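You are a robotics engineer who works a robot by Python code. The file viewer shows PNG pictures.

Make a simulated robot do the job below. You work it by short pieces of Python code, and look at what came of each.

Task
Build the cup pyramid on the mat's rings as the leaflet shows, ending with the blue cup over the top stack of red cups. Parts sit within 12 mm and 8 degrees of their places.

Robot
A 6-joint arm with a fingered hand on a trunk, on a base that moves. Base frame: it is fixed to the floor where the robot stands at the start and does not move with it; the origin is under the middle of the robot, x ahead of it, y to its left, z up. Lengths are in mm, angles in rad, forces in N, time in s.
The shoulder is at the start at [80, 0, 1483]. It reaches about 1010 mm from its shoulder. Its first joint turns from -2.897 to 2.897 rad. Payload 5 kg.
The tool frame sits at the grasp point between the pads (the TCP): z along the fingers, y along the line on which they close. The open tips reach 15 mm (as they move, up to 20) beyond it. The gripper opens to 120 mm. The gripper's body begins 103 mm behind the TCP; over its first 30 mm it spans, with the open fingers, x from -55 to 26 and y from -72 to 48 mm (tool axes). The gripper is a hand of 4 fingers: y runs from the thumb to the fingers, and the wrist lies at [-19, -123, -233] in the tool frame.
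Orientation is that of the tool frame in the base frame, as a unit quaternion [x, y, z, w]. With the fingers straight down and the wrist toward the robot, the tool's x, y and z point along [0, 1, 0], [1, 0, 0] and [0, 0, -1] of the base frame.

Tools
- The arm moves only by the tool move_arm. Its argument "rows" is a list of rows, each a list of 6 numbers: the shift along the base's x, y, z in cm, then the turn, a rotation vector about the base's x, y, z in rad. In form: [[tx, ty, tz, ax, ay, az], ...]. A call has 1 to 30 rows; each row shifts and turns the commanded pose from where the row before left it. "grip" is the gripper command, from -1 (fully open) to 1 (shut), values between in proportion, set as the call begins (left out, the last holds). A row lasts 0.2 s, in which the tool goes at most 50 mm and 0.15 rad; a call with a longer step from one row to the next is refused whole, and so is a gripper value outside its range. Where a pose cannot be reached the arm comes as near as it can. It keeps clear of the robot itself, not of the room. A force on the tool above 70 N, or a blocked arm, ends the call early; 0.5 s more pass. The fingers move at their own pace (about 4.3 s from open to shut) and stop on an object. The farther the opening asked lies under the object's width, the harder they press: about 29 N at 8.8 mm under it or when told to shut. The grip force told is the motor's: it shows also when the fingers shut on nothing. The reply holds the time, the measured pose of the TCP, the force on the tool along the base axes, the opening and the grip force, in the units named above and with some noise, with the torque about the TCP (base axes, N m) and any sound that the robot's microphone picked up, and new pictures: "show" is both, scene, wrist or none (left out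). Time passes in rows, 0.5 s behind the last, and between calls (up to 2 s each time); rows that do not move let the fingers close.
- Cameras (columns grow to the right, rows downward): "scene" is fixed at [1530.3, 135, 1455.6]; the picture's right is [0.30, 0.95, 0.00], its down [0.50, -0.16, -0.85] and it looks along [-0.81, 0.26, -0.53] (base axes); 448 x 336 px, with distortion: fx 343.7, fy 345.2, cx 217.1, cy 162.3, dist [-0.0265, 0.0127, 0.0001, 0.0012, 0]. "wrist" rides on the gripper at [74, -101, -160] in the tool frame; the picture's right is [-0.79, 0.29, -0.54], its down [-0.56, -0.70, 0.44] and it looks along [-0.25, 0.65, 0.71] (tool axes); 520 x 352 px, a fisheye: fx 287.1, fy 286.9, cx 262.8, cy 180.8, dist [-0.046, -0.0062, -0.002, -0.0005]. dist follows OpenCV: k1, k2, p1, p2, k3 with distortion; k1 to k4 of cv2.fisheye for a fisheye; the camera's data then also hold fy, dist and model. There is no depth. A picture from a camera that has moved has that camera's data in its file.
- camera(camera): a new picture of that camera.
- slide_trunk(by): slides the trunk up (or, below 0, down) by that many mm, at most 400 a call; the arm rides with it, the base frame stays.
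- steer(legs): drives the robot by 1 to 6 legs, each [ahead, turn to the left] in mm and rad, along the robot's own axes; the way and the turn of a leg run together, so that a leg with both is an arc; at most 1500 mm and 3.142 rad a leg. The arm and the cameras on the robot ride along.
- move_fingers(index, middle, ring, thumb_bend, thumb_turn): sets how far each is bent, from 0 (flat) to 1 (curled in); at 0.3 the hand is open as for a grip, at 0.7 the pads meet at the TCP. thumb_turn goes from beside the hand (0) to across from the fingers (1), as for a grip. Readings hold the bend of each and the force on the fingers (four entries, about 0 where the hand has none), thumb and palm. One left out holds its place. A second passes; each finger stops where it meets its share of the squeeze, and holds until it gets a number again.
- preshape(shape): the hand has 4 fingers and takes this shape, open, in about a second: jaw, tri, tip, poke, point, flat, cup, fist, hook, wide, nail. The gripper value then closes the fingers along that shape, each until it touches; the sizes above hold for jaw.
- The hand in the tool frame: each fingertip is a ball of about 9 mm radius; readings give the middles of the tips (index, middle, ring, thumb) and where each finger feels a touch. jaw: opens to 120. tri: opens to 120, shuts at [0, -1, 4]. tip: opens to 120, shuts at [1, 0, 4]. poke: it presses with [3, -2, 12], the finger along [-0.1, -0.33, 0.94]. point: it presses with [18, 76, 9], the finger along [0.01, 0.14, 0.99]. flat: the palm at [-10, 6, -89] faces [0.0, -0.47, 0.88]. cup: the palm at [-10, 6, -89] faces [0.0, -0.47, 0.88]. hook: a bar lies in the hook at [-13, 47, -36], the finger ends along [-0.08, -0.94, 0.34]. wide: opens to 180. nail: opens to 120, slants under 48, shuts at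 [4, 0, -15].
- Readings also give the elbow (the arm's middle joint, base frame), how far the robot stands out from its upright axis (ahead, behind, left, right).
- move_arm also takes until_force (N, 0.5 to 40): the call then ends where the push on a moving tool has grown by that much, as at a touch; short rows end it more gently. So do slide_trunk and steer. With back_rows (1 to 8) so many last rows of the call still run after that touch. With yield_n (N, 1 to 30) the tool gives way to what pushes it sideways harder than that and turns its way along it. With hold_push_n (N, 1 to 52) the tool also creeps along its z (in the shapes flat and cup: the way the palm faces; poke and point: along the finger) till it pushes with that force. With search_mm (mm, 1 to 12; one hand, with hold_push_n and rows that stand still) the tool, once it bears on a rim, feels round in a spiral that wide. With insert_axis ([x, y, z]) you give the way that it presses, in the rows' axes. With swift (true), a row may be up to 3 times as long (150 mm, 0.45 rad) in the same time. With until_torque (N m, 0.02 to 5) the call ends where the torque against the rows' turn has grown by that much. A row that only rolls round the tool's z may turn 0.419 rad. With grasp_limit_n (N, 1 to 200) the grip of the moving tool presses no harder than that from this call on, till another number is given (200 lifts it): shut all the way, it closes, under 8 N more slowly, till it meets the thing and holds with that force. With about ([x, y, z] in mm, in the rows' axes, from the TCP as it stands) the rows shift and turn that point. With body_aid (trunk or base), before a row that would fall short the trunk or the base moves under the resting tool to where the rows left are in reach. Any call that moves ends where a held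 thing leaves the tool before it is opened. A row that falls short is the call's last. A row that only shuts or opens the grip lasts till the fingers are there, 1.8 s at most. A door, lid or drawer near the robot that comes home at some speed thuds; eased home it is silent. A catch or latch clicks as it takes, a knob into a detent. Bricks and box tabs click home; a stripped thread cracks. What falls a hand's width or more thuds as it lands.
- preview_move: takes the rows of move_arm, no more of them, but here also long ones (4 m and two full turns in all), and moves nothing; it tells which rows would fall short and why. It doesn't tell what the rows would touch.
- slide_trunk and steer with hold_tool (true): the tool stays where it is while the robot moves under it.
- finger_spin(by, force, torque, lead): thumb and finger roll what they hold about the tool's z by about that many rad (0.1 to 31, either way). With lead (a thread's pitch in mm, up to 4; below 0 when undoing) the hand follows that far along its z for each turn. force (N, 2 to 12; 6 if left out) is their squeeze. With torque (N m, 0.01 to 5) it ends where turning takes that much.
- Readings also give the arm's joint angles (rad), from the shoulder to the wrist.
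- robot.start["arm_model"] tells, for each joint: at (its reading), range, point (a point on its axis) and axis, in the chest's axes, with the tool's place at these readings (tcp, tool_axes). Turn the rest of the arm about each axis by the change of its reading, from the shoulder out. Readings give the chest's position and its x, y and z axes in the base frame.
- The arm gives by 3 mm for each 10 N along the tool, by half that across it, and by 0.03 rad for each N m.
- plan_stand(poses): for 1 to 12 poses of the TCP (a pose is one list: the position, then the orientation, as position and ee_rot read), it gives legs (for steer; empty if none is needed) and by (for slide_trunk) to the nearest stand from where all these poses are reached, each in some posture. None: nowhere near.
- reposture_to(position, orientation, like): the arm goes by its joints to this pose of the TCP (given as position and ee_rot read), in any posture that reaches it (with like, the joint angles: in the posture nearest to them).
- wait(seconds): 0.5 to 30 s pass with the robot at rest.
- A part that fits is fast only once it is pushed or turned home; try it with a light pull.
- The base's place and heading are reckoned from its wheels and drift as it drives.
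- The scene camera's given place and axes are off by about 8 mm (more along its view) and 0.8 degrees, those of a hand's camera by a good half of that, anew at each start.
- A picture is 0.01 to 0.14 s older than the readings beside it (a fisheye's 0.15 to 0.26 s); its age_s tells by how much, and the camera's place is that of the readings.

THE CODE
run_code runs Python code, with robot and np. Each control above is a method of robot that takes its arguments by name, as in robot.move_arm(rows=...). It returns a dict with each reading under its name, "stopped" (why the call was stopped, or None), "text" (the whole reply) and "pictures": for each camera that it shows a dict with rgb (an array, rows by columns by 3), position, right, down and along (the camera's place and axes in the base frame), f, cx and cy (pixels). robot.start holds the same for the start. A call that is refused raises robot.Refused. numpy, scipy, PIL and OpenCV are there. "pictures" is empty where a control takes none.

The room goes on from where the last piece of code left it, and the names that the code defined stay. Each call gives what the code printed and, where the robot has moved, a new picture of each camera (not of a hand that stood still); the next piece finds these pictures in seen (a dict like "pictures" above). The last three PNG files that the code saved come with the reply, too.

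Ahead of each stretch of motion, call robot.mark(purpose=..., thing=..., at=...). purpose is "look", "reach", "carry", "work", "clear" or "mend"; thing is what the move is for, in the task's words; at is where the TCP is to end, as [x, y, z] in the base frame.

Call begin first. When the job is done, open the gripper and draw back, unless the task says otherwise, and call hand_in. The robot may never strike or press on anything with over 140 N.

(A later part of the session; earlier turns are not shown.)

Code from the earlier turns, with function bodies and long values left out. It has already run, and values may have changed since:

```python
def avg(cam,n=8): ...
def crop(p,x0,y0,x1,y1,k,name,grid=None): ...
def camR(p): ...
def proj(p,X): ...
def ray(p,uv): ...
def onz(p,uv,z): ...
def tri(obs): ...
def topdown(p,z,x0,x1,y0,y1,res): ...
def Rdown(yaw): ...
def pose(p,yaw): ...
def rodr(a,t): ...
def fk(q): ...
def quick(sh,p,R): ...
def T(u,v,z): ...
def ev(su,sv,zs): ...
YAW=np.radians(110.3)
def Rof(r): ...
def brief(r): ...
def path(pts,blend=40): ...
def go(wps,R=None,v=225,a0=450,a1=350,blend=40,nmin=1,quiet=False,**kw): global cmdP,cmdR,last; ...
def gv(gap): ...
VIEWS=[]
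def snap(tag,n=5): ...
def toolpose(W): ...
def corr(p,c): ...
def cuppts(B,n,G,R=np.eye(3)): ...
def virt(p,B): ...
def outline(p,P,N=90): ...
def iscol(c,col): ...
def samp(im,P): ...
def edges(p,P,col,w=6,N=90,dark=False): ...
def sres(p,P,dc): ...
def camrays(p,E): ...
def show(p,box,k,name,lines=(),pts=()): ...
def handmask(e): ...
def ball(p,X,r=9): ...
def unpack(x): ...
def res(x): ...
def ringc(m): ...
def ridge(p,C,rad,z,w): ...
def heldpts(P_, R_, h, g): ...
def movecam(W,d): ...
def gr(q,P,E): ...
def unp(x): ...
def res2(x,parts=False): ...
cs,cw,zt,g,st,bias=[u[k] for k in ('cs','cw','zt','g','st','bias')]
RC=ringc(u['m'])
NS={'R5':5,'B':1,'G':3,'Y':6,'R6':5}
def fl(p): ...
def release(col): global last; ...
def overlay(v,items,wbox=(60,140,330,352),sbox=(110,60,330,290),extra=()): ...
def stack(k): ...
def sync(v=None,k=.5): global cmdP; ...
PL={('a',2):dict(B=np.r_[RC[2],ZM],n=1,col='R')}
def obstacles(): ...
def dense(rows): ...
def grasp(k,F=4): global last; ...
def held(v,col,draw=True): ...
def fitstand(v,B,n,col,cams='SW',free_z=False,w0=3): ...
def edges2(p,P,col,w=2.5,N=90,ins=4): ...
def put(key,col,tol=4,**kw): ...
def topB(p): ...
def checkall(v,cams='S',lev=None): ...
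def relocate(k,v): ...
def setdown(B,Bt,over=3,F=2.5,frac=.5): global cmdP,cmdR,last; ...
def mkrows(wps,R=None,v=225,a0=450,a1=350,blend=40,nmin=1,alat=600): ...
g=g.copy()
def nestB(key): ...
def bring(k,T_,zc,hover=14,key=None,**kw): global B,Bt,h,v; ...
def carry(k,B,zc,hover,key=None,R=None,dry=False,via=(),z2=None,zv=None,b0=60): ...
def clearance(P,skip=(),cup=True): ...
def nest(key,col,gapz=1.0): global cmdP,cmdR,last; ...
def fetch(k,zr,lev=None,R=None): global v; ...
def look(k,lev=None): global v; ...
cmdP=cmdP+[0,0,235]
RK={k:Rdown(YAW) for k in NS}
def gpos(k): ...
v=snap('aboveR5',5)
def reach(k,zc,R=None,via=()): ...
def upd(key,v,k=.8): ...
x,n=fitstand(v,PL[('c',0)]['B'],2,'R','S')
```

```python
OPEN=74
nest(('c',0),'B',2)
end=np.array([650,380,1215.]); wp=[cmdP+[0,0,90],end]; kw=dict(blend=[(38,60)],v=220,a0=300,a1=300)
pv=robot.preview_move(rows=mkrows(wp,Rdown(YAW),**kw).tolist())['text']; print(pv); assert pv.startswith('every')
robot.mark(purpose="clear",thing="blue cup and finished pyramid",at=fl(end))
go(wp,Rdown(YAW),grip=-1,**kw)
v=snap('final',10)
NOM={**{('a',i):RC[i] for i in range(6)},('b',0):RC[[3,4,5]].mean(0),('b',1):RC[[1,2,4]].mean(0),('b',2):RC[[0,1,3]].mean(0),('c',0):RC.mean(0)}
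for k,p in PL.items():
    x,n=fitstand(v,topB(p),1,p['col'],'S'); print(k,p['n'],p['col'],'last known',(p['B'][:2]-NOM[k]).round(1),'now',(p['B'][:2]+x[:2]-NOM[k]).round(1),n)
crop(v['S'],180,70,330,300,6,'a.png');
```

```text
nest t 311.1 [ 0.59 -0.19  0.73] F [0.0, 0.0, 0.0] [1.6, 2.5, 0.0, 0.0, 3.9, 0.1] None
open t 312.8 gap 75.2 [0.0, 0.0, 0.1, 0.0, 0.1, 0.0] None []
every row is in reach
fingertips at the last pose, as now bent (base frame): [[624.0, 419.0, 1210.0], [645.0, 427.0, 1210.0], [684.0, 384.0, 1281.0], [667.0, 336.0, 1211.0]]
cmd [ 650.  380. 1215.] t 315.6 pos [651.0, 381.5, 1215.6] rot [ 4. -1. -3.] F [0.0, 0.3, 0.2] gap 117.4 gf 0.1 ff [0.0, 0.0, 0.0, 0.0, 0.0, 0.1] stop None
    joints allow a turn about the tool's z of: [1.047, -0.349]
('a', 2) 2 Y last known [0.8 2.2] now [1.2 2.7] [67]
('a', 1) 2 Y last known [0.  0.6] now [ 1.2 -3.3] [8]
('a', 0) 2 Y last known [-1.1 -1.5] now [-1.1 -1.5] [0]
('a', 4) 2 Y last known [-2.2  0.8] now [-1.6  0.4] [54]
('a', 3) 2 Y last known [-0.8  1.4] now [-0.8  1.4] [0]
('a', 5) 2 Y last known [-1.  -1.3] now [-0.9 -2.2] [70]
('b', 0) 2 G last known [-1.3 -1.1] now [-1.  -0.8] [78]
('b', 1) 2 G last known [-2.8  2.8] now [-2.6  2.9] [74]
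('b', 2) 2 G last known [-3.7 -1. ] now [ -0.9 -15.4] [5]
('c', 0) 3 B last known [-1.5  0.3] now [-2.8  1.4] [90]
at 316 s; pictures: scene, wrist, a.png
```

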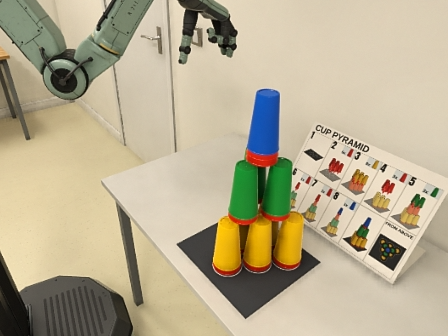

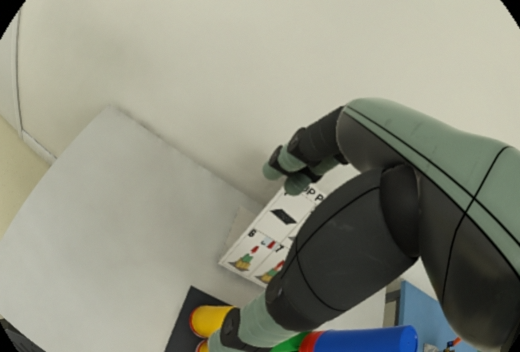

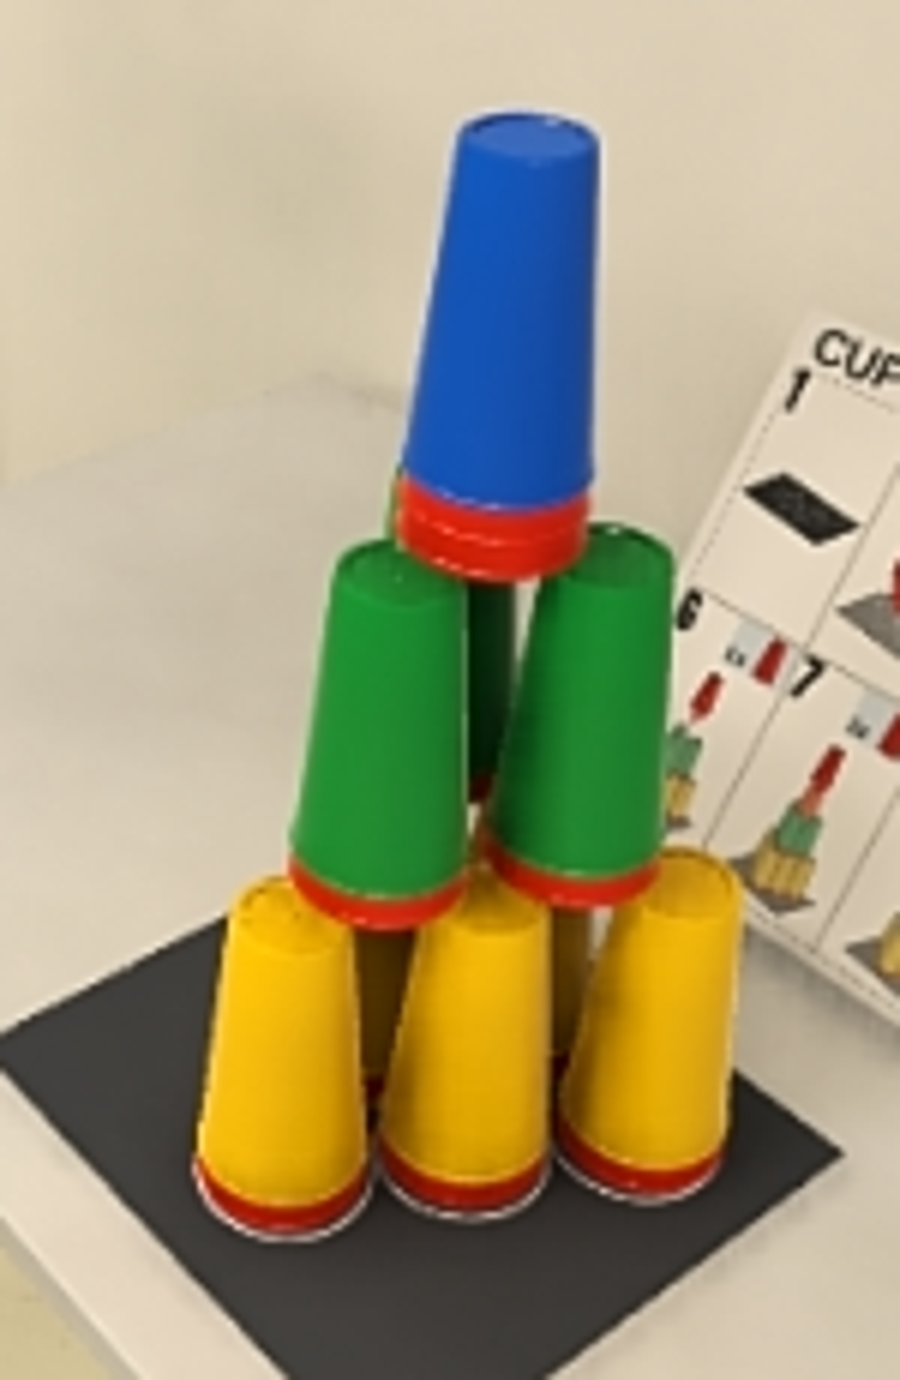

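```python
vh=[x for x in VIEWS if x['tag']=='hover'][-1]
for k in (('b',2),('b',0),('a',0),('a',3)):
    p=PL[k]; x,n=fitstand(vh,topB(p),1,p['col'],'W'); print(k,(p['B'][:2]+x[:2]-NOM[k]).round(1),n)
p=PL[('a',0)]; x,n=fitstand(v,topB(p),1,'Y','W'); print('a0 final',(p['B'][:2]+x[:2]-NOM[('a',0)]).round(1),n)
for w in (vh,v): print(w['S']['rgb'][168:180,260:270].mean((0,2)).round(0), w['S']['rgb'][150:158,241:248].mean((0,2)).round(0))
items=[cuppts(np.r_[NOM[k],p['B'][2]],p['n'],g) for k,p in PL.items()]
q=corr(v['S'],cs); show(q,(195,80,320,285),7,'a.png',[outline(q,P)[0] for P in items])
q=corr(vh['W'],cw); show(q,(80,220,230,352),7,'b.png',[outline(q,P)[0] for P,k in zip(items,PL) if k in (('b',2),('b',0),('a',0),('a',3),('a',5))]);
```

```text
('b', 2) [-2.2 -2.6] [60]
('b', 0) [ 0.1 -2.5] [72]
('a', 0) [-2.3 -4. ] [56]
('a', 3) [-1.3 -2.9] [43]
a0 final [-4.5 -3.1] [47]
[ 19.  20.  24.  28.  32.  72. 159. 158. 105.  51.] [184. 184. 185. 166. 111. 123. 107.]
[ 18.  20.  23.  28.  33.  70. 152. 154. 102.  51.] [185. 185. 186. 168. 118. 122. 113.]
at 316 s; pictures: a.png, b.png
```

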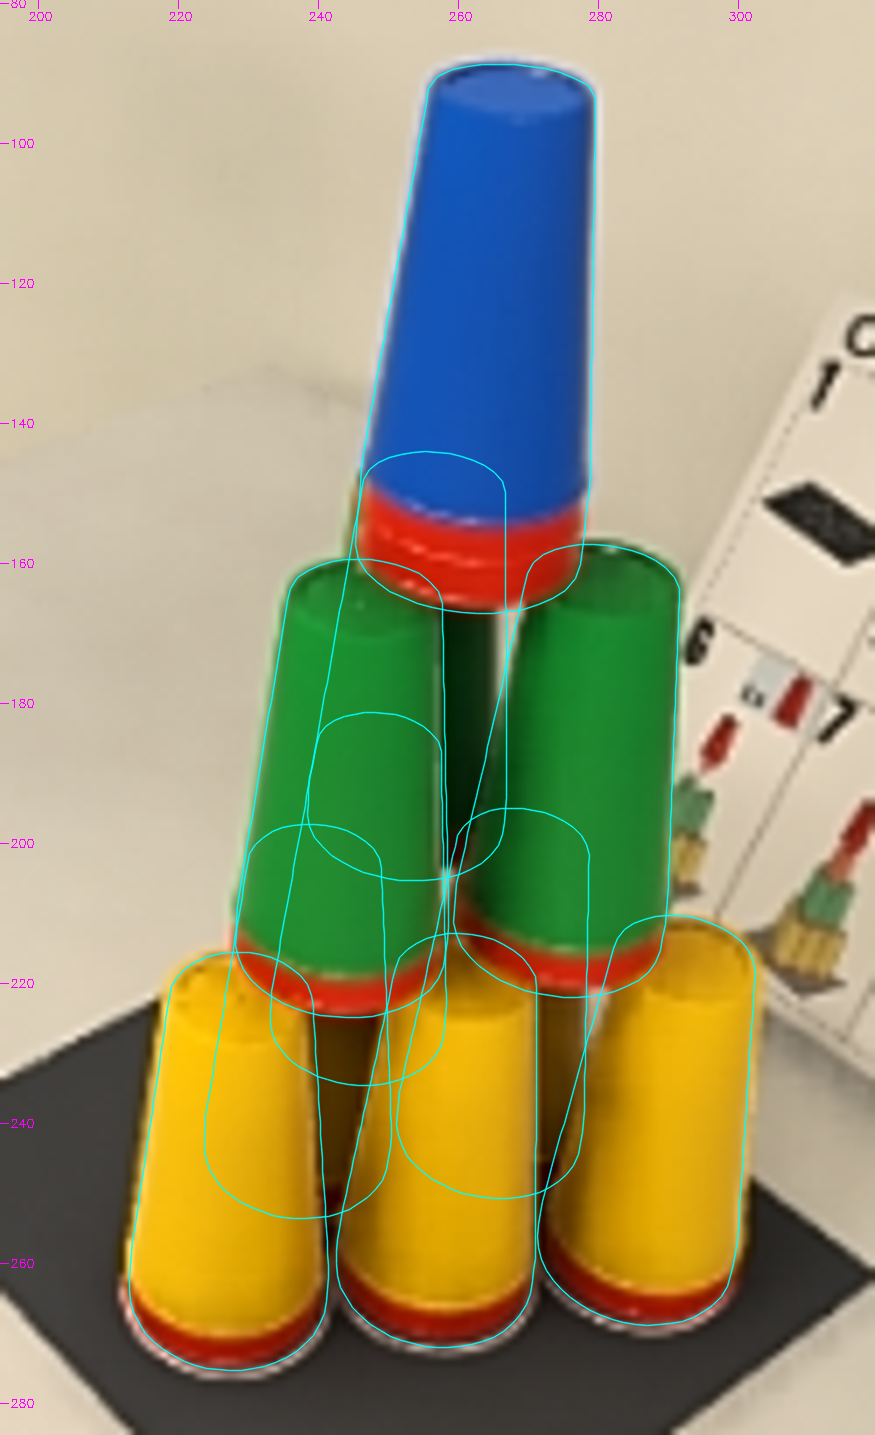

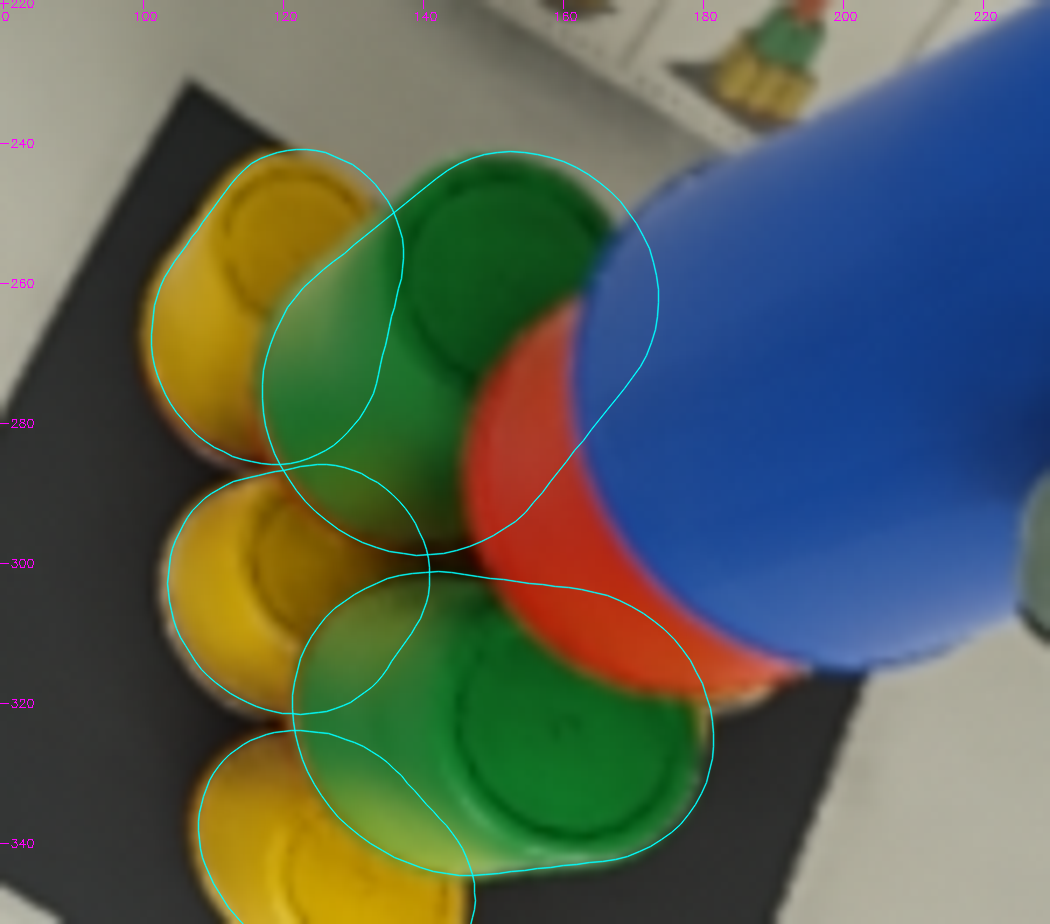

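Request:
hand_in()

```text
Handed in.
```

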